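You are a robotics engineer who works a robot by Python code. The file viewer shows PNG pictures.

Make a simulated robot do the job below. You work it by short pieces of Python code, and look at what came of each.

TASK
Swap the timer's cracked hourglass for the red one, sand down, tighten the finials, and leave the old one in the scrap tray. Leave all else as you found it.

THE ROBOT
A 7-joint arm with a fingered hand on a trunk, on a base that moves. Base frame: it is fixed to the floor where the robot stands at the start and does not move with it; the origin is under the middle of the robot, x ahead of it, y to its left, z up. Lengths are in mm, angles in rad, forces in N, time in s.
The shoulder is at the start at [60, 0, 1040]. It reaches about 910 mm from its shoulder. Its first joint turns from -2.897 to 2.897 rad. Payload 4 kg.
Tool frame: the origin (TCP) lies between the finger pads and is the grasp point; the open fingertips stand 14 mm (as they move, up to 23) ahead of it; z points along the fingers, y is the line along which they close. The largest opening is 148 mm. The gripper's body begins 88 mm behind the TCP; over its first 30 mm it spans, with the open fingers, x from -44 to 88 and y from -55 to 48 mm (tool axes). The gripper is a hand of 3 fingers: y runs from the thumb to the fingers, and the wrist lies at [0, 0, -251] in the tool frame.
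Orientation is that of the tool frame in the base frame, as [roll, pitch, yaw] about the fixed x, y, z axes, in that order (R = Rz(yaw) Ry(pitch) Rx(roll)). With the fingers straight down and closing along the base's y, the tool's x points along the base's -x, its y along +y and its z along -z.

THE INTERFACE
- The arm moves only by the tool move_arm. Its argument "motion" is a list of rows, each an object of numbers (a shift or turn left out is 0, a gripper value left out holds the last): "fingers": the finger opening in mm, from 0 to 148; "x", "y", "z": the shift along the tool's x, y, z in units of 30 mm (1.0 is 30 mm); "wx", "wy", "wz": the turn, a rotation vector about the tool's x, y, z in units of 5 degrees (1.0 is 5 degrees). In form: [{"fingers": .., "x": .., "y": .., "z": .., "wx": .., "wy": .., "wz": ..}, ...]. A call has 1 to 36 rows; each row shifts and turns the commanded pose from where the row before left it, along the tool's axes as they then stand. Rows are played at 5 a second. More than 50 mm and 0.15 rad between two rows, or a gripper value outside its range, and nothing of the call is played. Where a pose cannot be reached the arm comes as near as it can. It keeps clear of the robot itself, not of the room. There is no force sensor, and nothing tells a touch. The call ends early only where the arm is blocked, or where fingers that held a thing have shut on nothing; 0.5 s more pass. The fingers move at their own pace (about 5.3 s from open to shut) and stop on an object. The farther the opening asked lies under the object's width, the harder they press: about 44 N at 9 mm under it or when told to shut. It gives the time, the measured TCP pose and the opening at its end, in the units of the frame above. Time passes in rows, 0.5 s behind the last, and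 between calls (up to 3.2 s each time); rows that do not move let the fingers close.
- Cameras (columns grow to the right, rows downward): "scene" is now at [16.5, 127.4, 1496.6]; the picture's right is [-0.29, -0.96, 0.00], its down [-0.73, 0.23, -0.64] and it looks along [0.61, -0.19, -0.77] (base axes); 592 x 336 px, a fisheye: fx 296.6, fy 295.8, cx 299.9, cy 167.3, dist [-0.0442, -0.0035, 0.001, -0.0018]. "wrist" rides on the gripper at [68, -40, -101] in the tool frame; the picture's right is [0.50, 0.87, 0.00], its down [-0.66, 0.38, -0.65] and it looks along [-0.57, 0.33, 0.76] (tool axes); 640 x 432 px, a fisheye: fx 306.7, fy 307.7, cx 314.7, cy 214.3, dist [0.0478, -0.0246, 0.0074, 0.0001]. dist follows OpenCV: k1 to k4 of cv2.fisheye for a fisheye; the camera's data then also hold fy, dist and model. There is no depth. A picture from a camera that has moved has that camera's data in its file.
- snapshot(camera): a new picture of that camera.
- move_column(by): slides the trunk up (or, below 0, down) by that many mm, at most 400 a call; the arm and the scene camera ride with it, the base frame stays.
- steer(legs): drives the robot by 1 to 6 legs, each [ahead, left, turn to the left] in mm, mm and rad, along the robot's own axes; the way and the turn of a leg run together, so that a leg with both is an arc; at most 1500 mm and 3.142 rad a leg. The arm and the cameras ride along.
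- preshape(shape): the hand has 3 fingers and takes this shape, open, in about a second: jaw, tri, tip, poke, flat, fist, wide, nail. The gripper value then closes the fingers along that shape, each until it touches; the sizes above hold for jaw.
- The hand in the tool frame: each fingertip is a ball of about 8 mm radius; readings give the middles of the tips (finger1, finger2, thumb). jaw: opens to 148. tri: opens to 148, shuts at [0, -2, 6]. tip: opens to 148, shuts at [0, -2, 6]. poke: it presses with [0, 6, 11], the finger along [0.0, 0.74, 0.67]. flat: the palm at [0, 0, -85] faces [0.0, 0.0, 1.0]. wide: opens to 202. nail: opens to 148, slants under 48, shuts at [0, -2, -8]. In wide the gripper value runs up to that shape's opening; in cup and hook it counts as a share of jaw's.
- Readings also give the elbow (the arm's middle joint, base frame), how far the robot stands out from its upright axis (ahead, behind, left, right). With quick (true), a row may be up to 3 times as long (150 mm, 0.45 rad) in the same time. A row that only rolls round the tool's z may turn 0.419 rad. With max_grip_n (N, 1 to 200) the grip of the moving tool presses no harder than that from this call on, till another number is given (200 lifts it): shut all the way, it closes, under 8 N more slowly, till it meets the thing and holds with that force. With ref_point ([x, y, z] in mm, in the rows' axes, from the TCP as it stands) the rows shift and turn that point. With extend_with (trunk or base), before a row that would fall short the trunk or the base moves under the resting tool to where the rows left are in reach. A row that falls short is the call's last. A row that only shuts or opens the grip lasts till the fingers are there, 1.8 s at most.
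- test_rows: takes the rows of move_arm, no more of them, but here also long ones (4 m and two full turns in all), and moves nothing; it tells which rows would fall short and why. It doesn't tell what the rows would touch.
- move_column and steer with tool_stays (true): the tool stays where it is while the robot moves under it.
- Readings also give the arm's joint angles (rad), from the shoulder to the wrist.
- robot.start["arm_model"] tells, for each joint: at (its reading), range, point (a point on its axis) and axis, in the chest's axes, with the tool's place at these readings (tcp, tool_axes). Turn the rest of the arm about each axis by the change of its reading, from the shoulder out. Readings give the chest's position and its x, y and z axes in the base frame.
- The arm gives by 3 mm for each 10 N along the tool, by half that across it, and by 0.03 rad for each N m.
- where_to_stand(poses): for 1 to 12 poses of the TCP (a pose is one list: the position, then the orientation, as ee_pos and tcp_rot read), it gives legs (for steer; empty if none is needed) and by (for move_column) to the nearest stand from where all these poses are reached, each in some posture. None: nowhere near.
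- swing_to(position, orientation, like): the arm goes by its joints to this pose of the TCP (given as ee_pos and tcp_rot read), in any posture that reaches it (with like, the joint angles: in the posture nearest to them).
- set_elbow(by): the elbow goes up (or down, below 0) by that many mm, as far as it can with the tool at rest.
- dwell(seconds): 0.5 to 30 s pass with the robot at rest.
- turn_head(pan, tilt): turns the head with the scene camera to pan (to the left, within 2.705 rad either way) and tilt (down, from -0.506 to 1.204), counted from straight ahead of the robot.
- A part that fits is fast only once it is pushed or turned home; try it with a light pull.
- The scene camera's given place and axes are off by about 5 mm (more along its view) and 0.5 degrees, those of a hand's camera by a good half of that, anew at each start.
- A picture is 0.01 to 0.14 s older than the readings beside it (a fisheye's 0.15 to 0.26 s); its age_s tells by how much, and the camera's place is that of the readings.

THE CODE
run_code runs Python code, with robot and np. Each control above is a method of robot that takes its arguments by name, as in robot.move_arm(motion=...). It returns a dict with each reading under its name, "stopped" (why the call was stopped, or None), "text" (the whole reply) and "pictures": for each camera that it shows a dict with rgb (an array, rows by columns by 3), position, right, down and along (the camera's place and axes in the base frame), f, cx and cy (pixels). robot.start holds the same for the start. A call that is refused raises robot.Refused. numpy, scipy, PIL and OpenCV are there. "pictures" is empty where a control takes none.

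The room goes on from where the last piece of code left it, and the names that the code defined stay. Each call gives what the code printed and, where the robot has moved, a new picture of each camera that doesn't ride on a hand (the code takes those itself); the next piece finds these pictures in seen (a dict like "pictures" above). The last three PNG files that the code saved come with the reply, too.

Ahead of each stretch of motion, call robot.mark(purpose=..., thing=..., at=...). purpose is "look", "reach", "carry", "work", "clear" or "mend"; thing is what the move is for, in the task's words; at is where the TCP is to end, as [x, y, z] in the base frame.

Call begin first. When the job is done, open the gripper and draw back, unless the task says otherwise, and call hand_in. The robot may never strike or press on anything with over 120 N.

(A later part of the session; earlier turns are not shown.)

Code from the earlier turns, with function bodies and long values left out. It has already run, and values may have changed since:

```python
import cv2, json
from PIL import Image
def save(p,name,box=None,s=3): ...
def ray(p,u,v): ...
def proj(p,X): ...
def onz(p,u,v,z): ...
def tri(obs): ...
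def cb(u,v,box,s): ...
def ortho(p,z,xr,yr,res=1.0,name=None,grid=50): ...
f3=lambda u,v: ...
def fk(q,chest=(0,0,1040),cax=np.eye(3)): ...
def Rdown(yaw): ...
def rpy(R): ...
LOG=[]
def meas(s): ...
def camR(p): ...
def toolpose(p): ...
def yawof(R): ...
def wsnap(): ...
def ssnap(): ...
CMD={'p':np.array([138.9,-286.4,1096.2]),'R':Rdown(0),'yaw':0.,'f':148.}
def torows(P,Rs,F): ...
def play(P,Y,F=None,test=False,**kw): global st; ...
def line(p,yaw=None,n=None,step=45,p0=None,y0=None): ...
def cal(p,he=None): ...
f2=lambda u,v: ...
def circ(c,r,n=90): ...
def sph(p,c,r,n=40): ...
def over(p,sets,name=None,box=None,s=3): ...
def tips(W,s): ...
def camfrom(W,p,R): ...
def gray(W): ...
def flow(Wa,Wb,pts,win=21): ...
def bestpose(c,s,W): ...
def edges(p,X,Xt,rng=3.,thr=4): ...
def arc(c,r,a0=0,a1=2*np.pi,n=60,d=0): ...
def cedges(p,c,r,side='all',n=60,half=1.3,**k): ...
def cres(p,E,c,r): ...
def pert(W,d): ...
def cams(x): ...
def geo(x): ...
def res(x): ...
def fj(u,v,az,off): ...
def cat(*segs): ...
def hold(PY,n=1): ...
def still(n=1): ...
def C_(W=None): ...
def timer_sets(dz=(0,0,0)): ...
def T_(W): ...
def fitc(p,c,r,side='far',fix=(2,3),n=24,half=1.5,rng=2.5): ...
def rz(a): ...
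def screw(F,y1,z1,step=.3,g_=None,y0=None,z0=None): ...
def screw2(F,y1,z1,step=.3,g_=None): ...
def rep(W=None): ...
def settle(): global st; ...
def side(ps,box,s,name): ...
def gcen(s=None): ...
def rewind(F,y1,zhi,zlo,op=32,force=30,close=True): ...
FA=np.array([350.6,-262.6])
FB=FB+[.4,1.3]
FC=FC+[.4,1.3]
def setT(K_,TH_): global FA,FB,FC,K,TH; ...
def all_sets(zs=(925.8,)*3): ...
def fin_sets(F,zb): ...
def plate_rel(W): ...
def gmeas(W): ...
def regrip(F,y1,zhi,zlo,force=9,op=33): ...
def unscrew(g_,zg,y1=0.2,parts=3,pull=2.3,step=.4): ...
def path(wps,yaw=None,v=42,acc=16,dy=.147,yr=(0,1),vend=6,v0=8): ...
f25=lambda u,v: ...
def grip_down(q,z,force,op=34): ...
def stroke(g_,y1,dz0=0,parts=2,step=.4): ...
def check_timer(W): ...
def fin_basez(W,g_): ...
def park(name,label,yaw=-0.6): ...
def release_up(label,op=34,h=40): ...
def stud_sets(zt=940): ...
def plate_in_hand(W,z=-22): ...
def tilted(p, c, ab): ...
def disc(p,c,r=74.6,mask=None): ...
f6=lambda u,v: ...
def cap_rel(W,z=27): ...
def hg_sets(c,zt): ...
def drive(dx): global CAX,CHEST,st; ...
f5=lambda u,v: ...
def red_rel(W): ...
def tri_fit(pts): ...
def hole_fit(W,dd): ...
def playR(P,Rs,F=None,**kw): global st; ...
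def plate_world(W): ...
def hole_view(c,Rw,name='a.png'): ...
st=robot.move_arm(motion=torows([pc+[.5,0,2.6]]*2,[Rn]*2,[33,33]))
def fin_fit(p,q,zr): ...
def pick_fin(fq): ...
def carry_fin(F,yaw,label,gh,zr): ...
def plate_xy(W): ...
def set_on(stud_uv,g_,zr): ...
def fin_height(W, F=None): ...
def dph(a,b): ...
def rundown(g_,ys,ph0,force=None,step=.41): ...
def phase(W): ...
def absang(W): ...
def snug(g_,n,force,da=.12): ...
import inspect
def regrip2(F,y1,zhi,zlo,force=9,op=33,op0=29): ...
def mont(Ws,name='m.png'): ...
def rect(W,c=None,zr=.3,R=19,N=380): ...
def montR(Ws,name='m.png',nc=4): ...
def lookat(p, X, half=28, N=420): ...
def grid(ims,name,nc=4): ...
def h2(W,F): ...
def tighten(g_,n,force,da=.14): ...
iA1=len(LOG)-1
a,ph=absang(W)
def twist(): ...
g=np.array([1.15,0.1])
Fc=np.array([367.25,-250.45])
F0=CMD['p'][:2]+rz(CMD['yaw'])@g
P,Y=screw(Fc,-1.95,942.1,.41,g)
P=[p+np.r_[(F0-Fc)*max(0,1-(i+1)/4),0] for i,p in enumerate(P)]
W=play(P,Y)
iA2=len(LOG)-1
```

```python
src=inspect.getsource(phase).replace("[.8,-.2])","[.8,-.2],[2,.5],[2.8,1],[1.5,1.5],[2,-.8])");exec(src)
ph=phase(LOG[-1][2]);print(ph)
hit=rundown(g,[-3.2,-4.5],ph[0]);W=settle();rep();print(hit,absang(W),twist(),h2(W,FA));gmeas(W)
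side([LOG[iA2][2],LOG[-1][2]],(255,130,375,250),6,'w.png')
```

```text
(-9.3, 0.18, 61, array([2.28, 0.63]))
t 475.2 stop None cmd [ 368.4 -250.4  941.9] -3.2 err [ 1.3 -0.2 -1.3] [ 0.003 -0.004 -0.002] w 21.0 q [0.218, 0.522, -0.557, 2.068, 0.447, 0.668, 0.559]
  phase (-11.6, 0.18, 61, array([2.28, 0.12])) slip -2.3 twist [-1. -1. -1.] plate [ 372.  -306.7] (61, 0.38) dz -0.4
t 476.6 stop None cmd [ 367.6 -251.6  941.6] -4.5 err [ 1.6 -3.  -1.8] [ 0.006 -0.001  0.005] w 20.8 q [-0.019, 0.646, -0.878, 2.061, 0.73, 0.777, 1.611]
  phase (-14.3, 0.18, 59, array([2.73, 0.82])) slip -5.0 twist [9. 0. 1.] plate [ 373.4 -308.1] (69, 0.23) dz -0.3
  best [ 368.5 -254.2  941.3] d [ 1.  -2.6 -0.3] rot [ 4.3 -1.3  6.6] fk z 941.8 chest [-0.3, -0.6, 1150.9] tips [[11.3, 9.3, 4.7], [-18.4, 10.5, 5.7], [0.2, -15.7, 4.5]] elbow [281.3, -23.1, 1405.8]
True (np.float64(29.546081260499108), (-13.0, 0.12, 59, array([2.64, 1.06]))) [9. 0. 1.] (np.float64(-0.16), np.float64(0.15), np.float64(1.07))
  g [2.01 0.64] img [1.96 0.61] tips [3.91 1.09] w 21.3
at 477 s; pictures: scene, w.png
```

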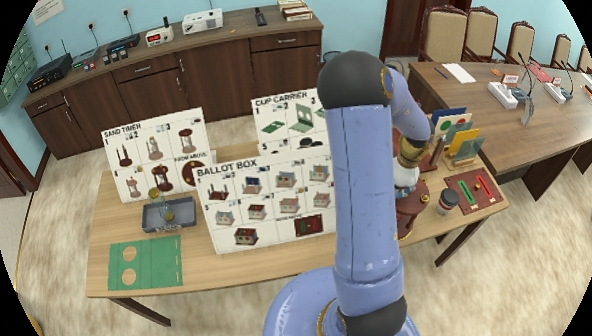

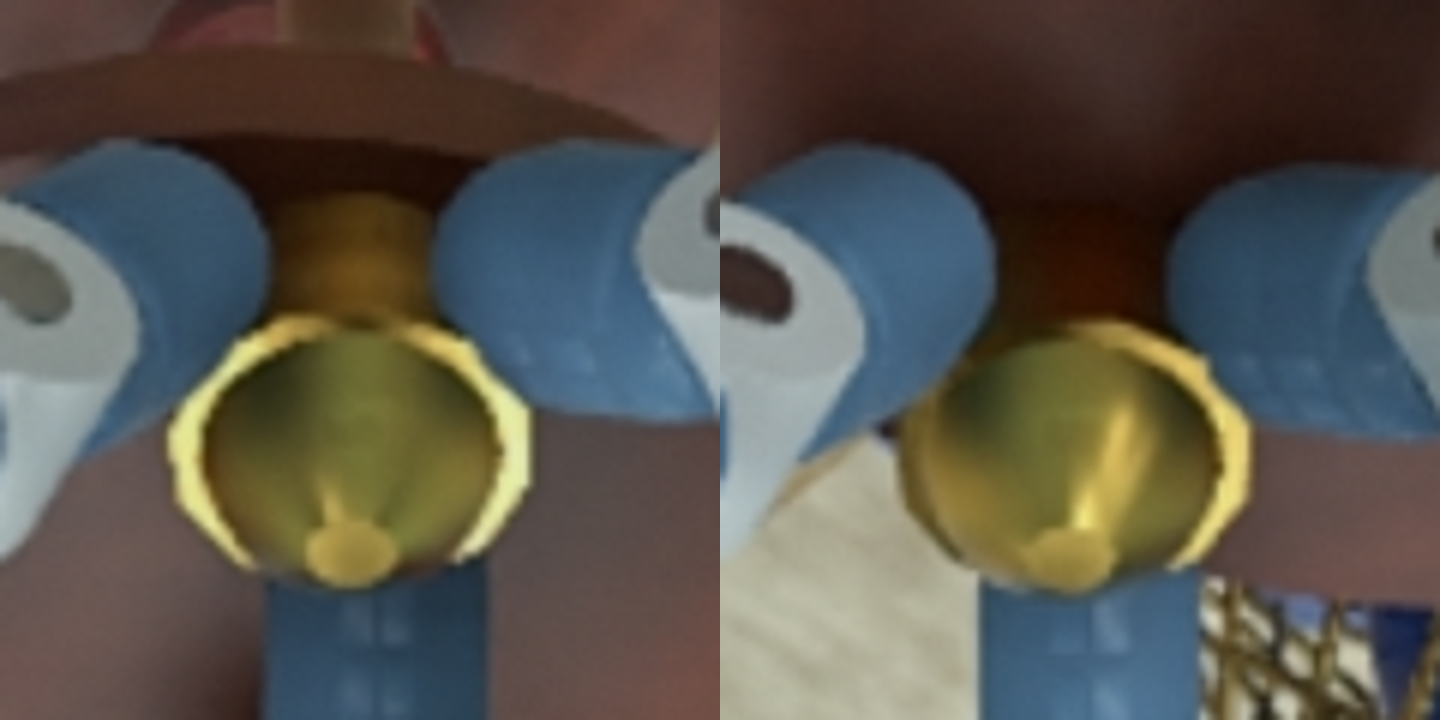

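```python
g=np.array([1.6,.25])
out=tighten(g,4,13.5,.16);montR(out[-8:]);print(st['fingertips'])
```

```text
yaw -4.66 turned -5.9 tot -5.9 lag 3.3 abs 23.7 (-9.3, 0.19, 54, array([2.74, 1.24])) twist [ 5. -6.  1.] timer [-0.4  1.  -0.1] cw 0.3 rot [ 5.4 -0.4 -0.2] d [ 0.5 -1.8 -0.6] None
yaw -4.82 turned -8.2 tot -14.0 lag 4.3 abs 15.5 (-8.7, 0.19, 60, array([2.85, 1.38])) twist [ 5. -6.  1.] timer [0.1 1.  0. ] cw -0.2 rot [ 6.6 -0.7  7. ] d [ 0.7 -2.  -0.5] None
yaw -4.98 turned -7.4 tot -21.4 lag 6.1 abs 8.2 (-6.5, 0.16, 55, array([2.58, 1.47])) twist [ 2. -6.  1.] timer [-0.3  0.4  0.3] cw 0.2 rot [ 4.2 -2.  -0.1] d [ 0.3 -2.5 -0.3] None
yaw -5.14 turned -7.7 tot -29.0 lag 7.6 abs 0.5 (-5.3, 0.15, 68, array([2.38, 1.58])) twist [ 2. -4.  1.] timer [-0.5  0.7  0.1] cw 0.4 rot [ 0.5 -1.5  5.3] d [ 0.  -2.4 -0.4] None
[[13.3, 8.3, 4.3], [-17.6, 11.9, 5.4], [0.2, -15.7, 4.5]]
at 481 s; pictures: scene, m.png
```

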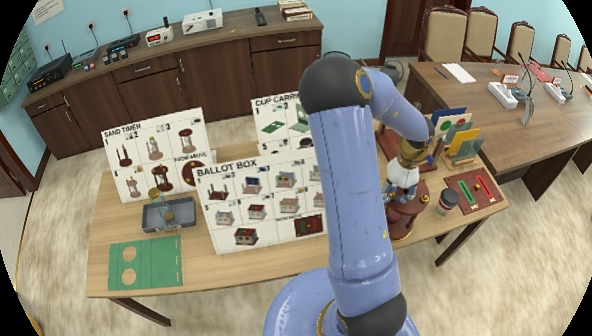

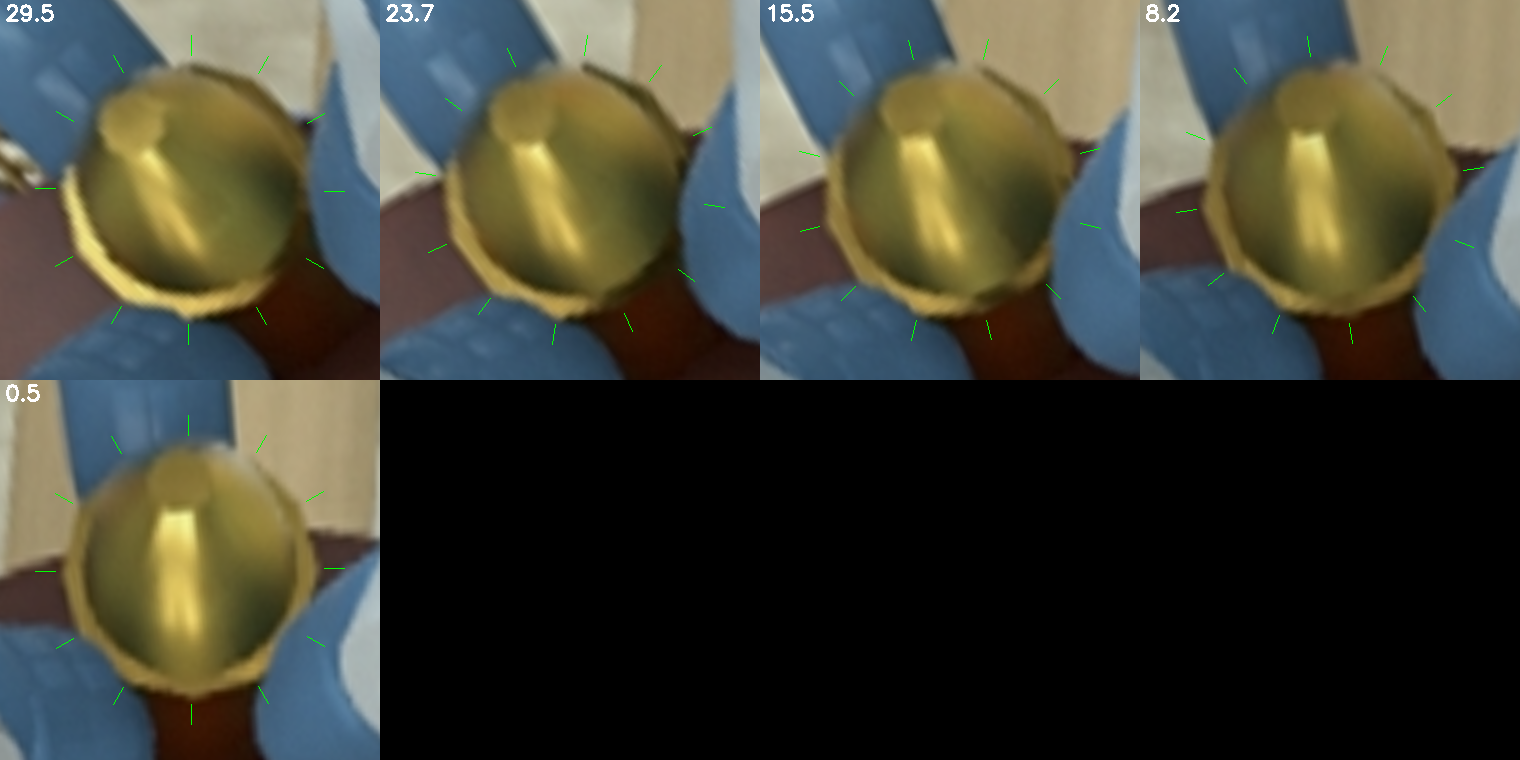

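```python
exec(inspect.getsource(tighten).replace('stall>=2','stall>=1').replace('abs(tw).max()>17','abs(tw).max()>14'))
out=tighten(g,5,13.5,.11);montR(out[-8:]);print(st['fingertips'])
```

```text
yaw -5.25 turned -7.3 tot -7.3 lag -1.0 abs 23.2 (-6.2, 0.16, 63, array([3.17, 1.2 ])) twist [ 2. -2.  1.] timer [1.1 0.9 0.3] cw -1.2 rot [-1.5 -2.1  3.9] d [ 1.2 -2.  -0.1] None
yaw -5.36 turned -0.9 tot -8.2 lag 4.4 abs 22.3 (-1.0, 0.12, 69, array([3.01, 1.22])) twist [ 1. -6.  1.] timer [0.3 1.3 0.3] cw -0.5 rot [-2.2  0.3  7.1] d [ 0.3 -1.5 -0.2] None
[[12.0, 7.2, 4.8], [-17.0, 12.2, 5.1], [0.2, -15.7, 4.5]]
at 484 s; pictures: scene, m.png
```

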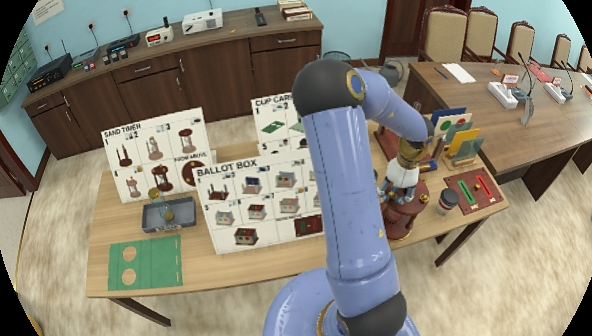

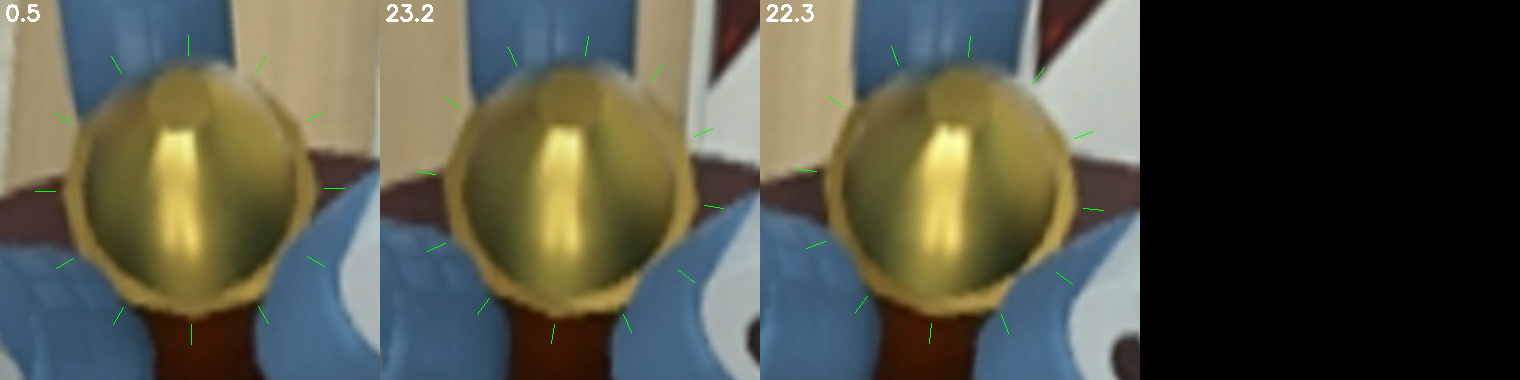

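```python
out=tighten(g,4,13.5,.10);montR(out[-8:]);print(st['fingertips'])
```

```text
yaw -5.46 turned -0.4 tot -0.4 lag 5.4 abs 21.9 (4.3, 0.1, 67, array([3.37, 1.34])) twist [-3. -9.  1.] timer [ 0.5 -0.  -0.3] cw -0.5 rot [-3.3 -0.5  8.1] d [ 0.3 -1.7 -0.6] None
[[13.8, 6.9, 4.7], [-16.3, 13.0, 4.3], [0.2, -15.7, 4.5]]
at 485 s; pictures: scene, m.png
```

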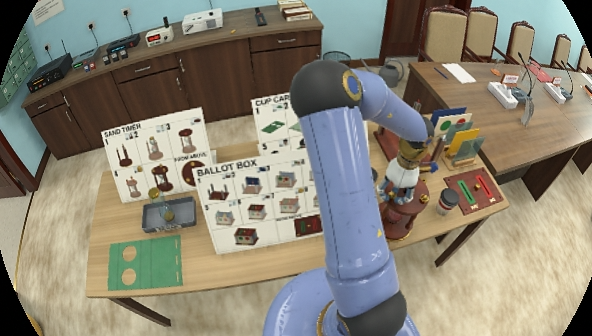

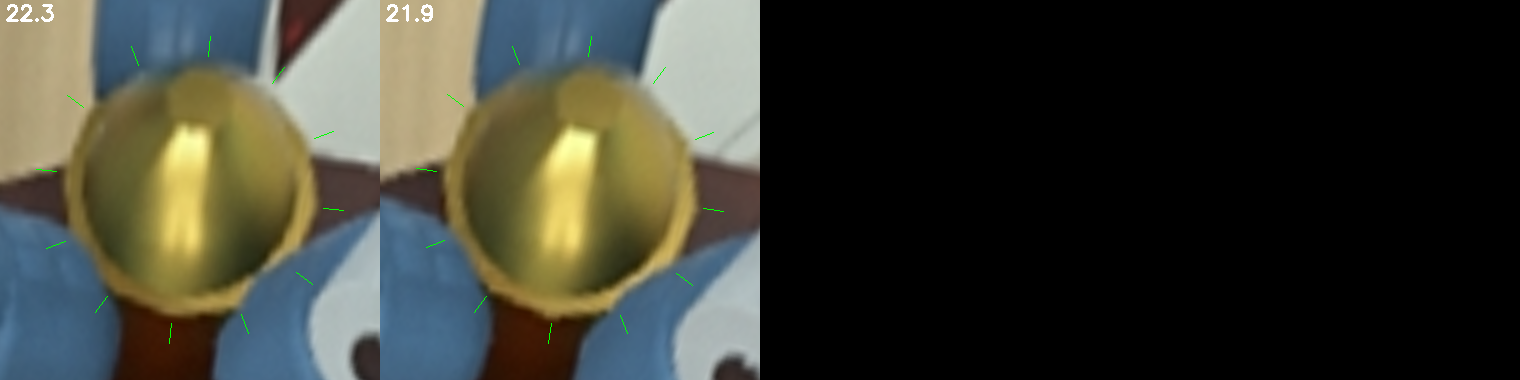

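```python
p=CMD['p'].copy();y=CMD['yaw'];end=[340,-345,1085]
robot.mark(purpose='clear',thing='timer',at=end)
P=[p+[0,0,.5],p+[0,0,9],p+[0,0,32],[363,-268,1010],[354,-298,1045],[345,-328,1071],[341,-342,1082],end]
play(P,[y]*8,[33,35]+[45]*6,test=True)
play(P,[y]*8,[33,35]+[45]*6);W=settle();rep();print(plate_xy(W))
over(C_(W),all_sets(),'a.png',(160,0,480,220),4)
S=ssnap();save(S,'s.png',s=2.6);save(S,'t.png',(355,150,445,250),9)
```

```text
every row is in reach
fingertips at the last pose, as now bent (base frame): [[326.0, -351.0, 1079.0], [342.0, -326.0, 1079.0], [352.0, -357.0, 1079.0]]
t 487.6 stop None cmd [ 340. -345. 1085.] -5.46 err [-0.2 -2.3 -0.6] [-0.003  0.     0.002] w 43.8 q [0.016, 0.651, -1.248, 1.733, 0.651, 1.246, 2.463]
  best [ 339.4 -347.4 1084.4] d [-0.6 -2.4 -0.6] rot [-2.6  0.3  0.1] fk z 1084.5 chest [-0.6, -0.1, 1149.5] tips [[26.2, 14.9, 6.5], [-25.5, 15.1, 6.4], [0.6, -30.2, 6.3]] elbow [271.1, -34.1, 1409.6]
[ 371.898 -307.004  924.828]
at 488 s; pictures: scene, a.png, s.png, t.png
```

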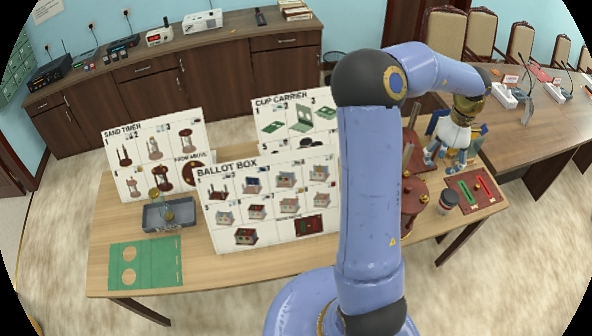

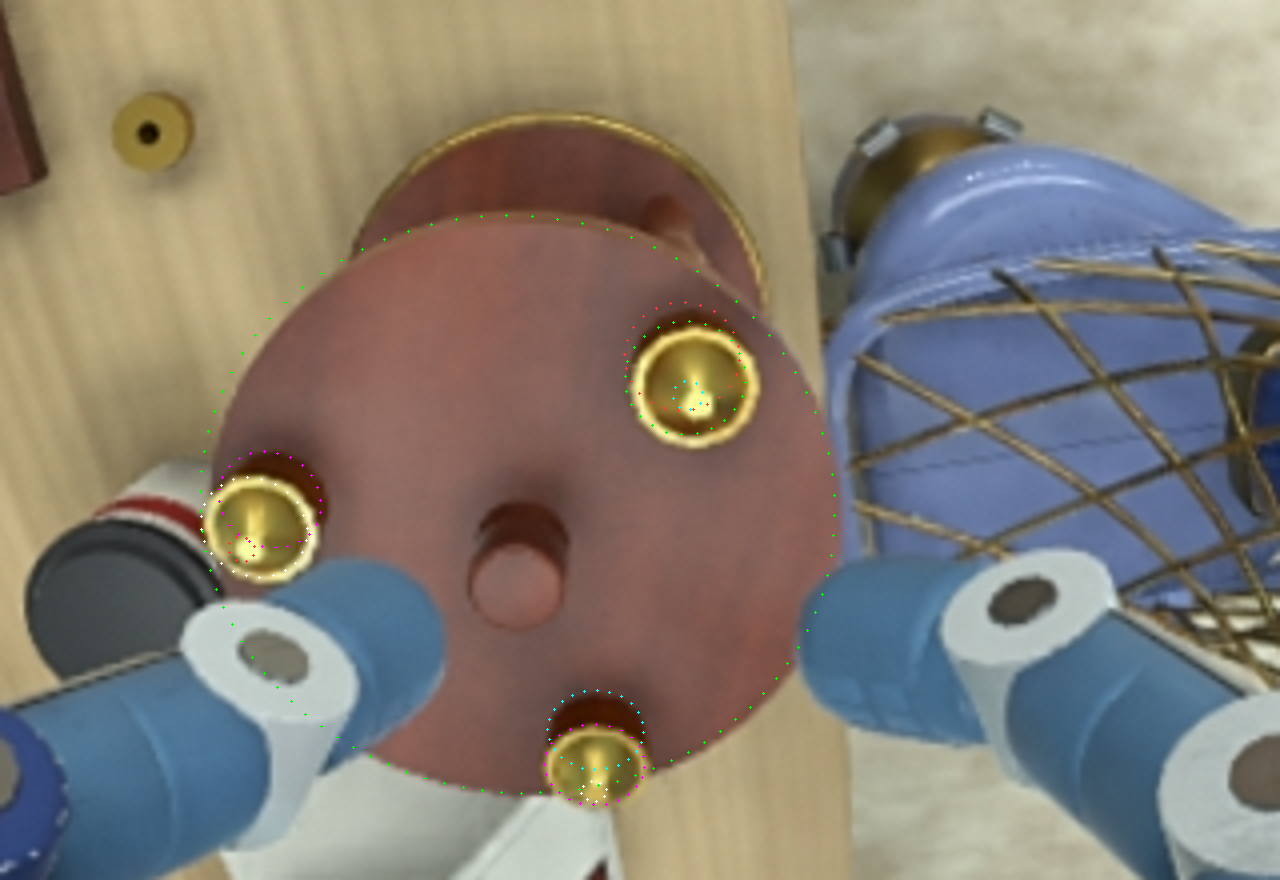

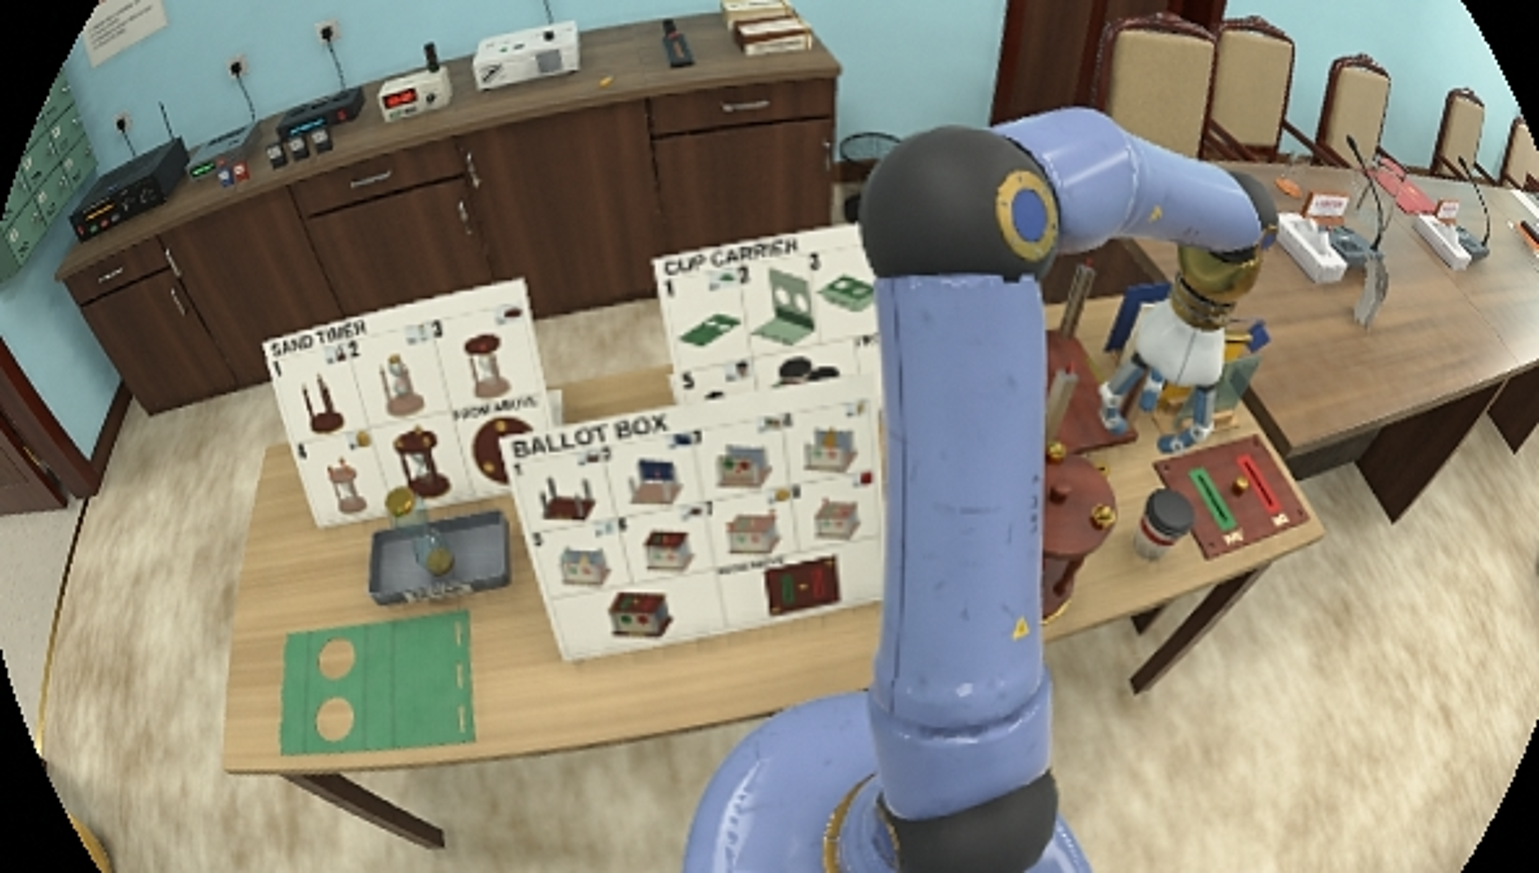

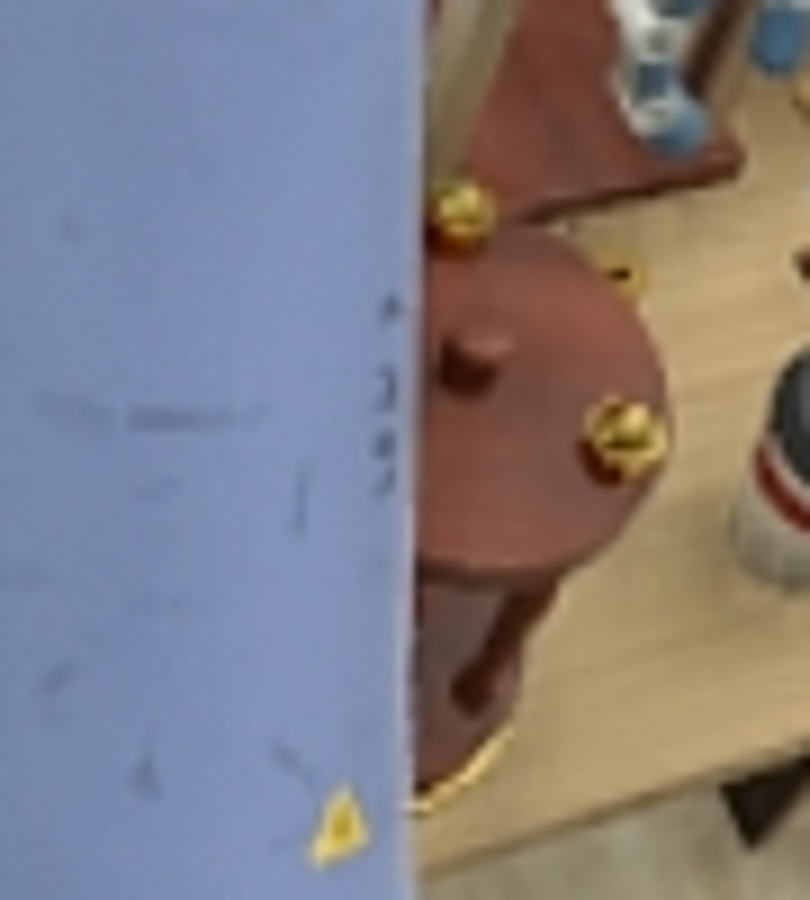

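```python
S0=robot.start['pictures']['scene'];S=ssnap()
def top(p,z=741):
    xs=np.arange(960,240,-1.25);ys=np.arange(720,-900,-1.25);Y,X=np.meshgrid(ys,xs)
    uv=proj(p,np.c_[X.ravel(),Y.ravel(),np.full(X.size,z)]).reshape(*X.shape,2).astype(np.float32)
    return cv2.remap(p['rgb'],uv[...,0],uv[...,1],cv2.INTER_CUBIC)
Image.fromarray(np.vstack([top(S0),top(S)])).save('a.png')
ims=[]
ia=[i for i in range(iA1,len(LOG)) if abs(LOG[i][0]['yaw']+3.2)<.01][-1]
for i,F in ((27,FC),(ia,FC),(29,FC),(iA2,FC),(27,FB),(ia,FB),(29,FB),(iA2,FB)):
    im,el,D=lookat(C_(LOG[i][2]),[*F,938],N=340);im=im.copy();cv2.putText(im,'%d'%i,(3,20),0,.7,(255,255,255),2);ims.append(im)
grid(ims,'m.png',4)
a=np.array(Image.fromarray(LOG[iA2][2]['rgb']).crop((220,20,420,180)).resize((750,600),Image.BICUBIC));b=np.array(Image.fromarray(S['rgb']).crop((125,175,215,247)).resize((750,600),Image.BICUBIC))
Image.fromarray(np.hstack([a,b])).save('b.png')
```

```text
at 488 s; pictures: a.png, m.png, b.png
```

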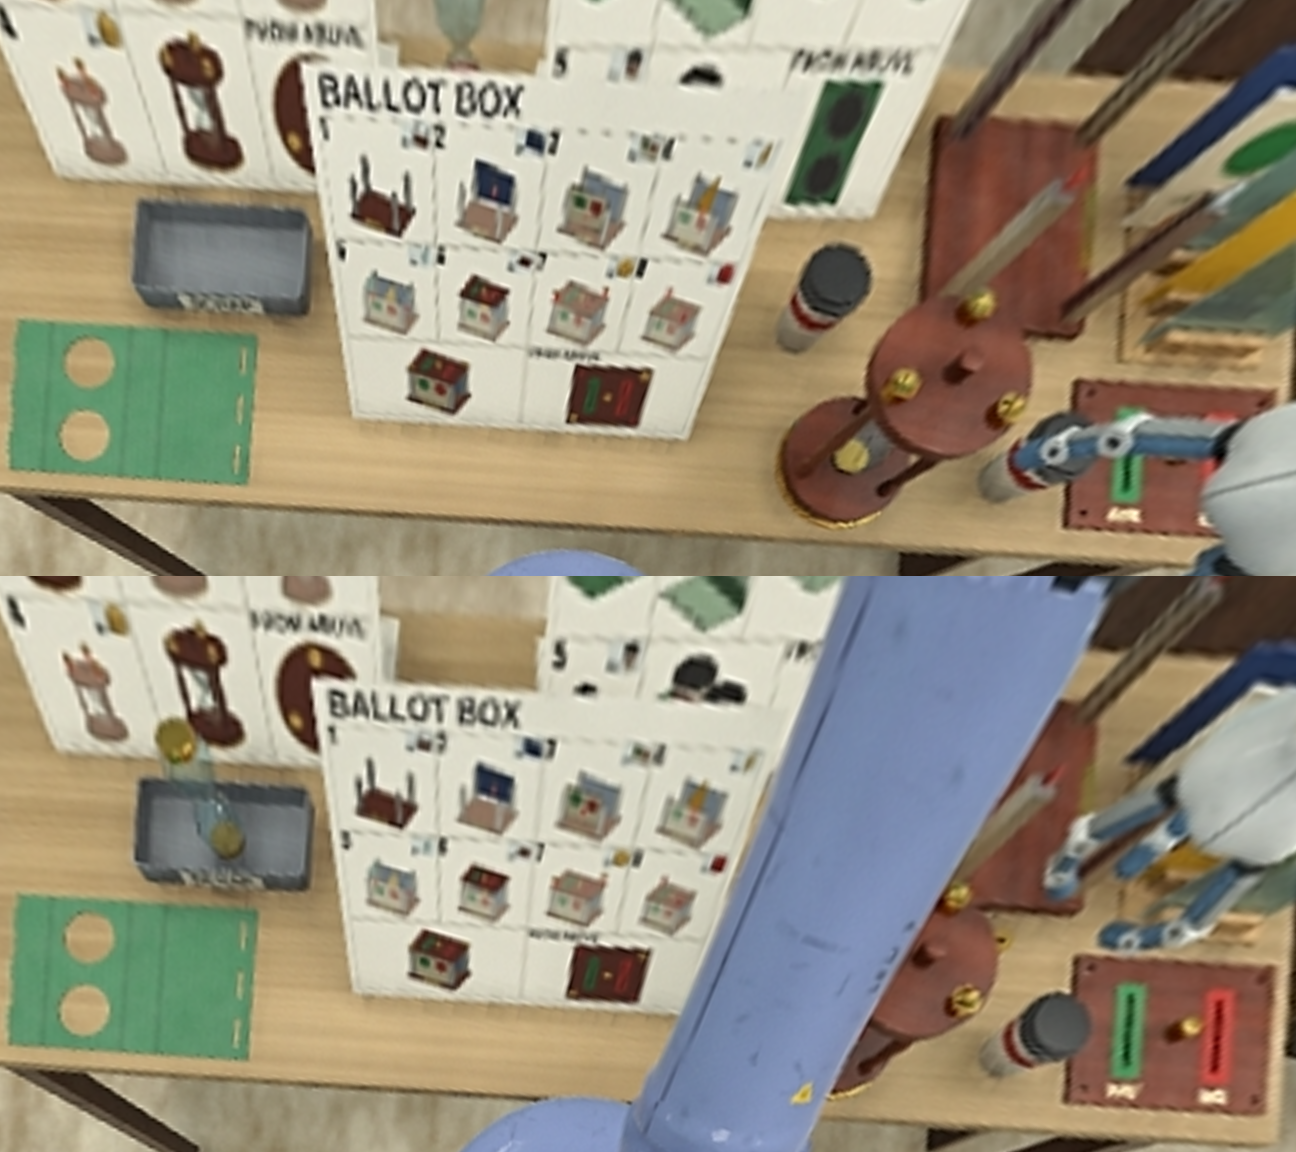

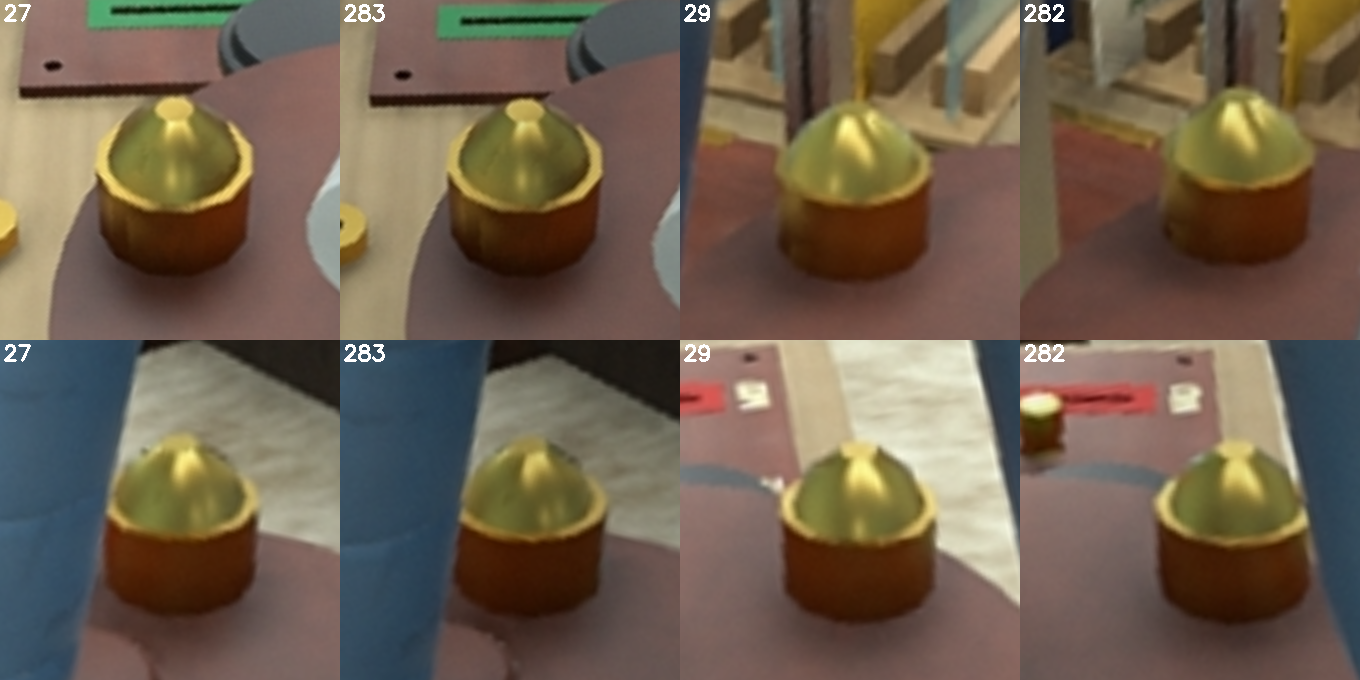

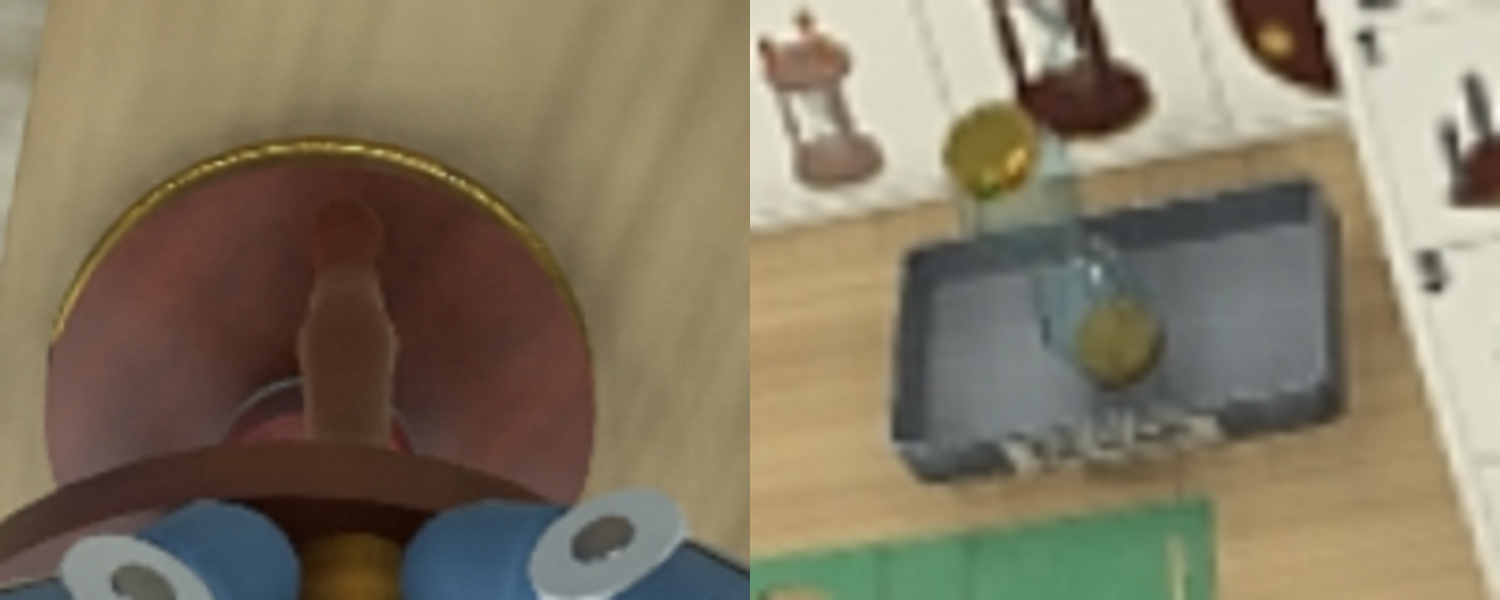

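Request:
hand_in()

```text
Handed in.
```

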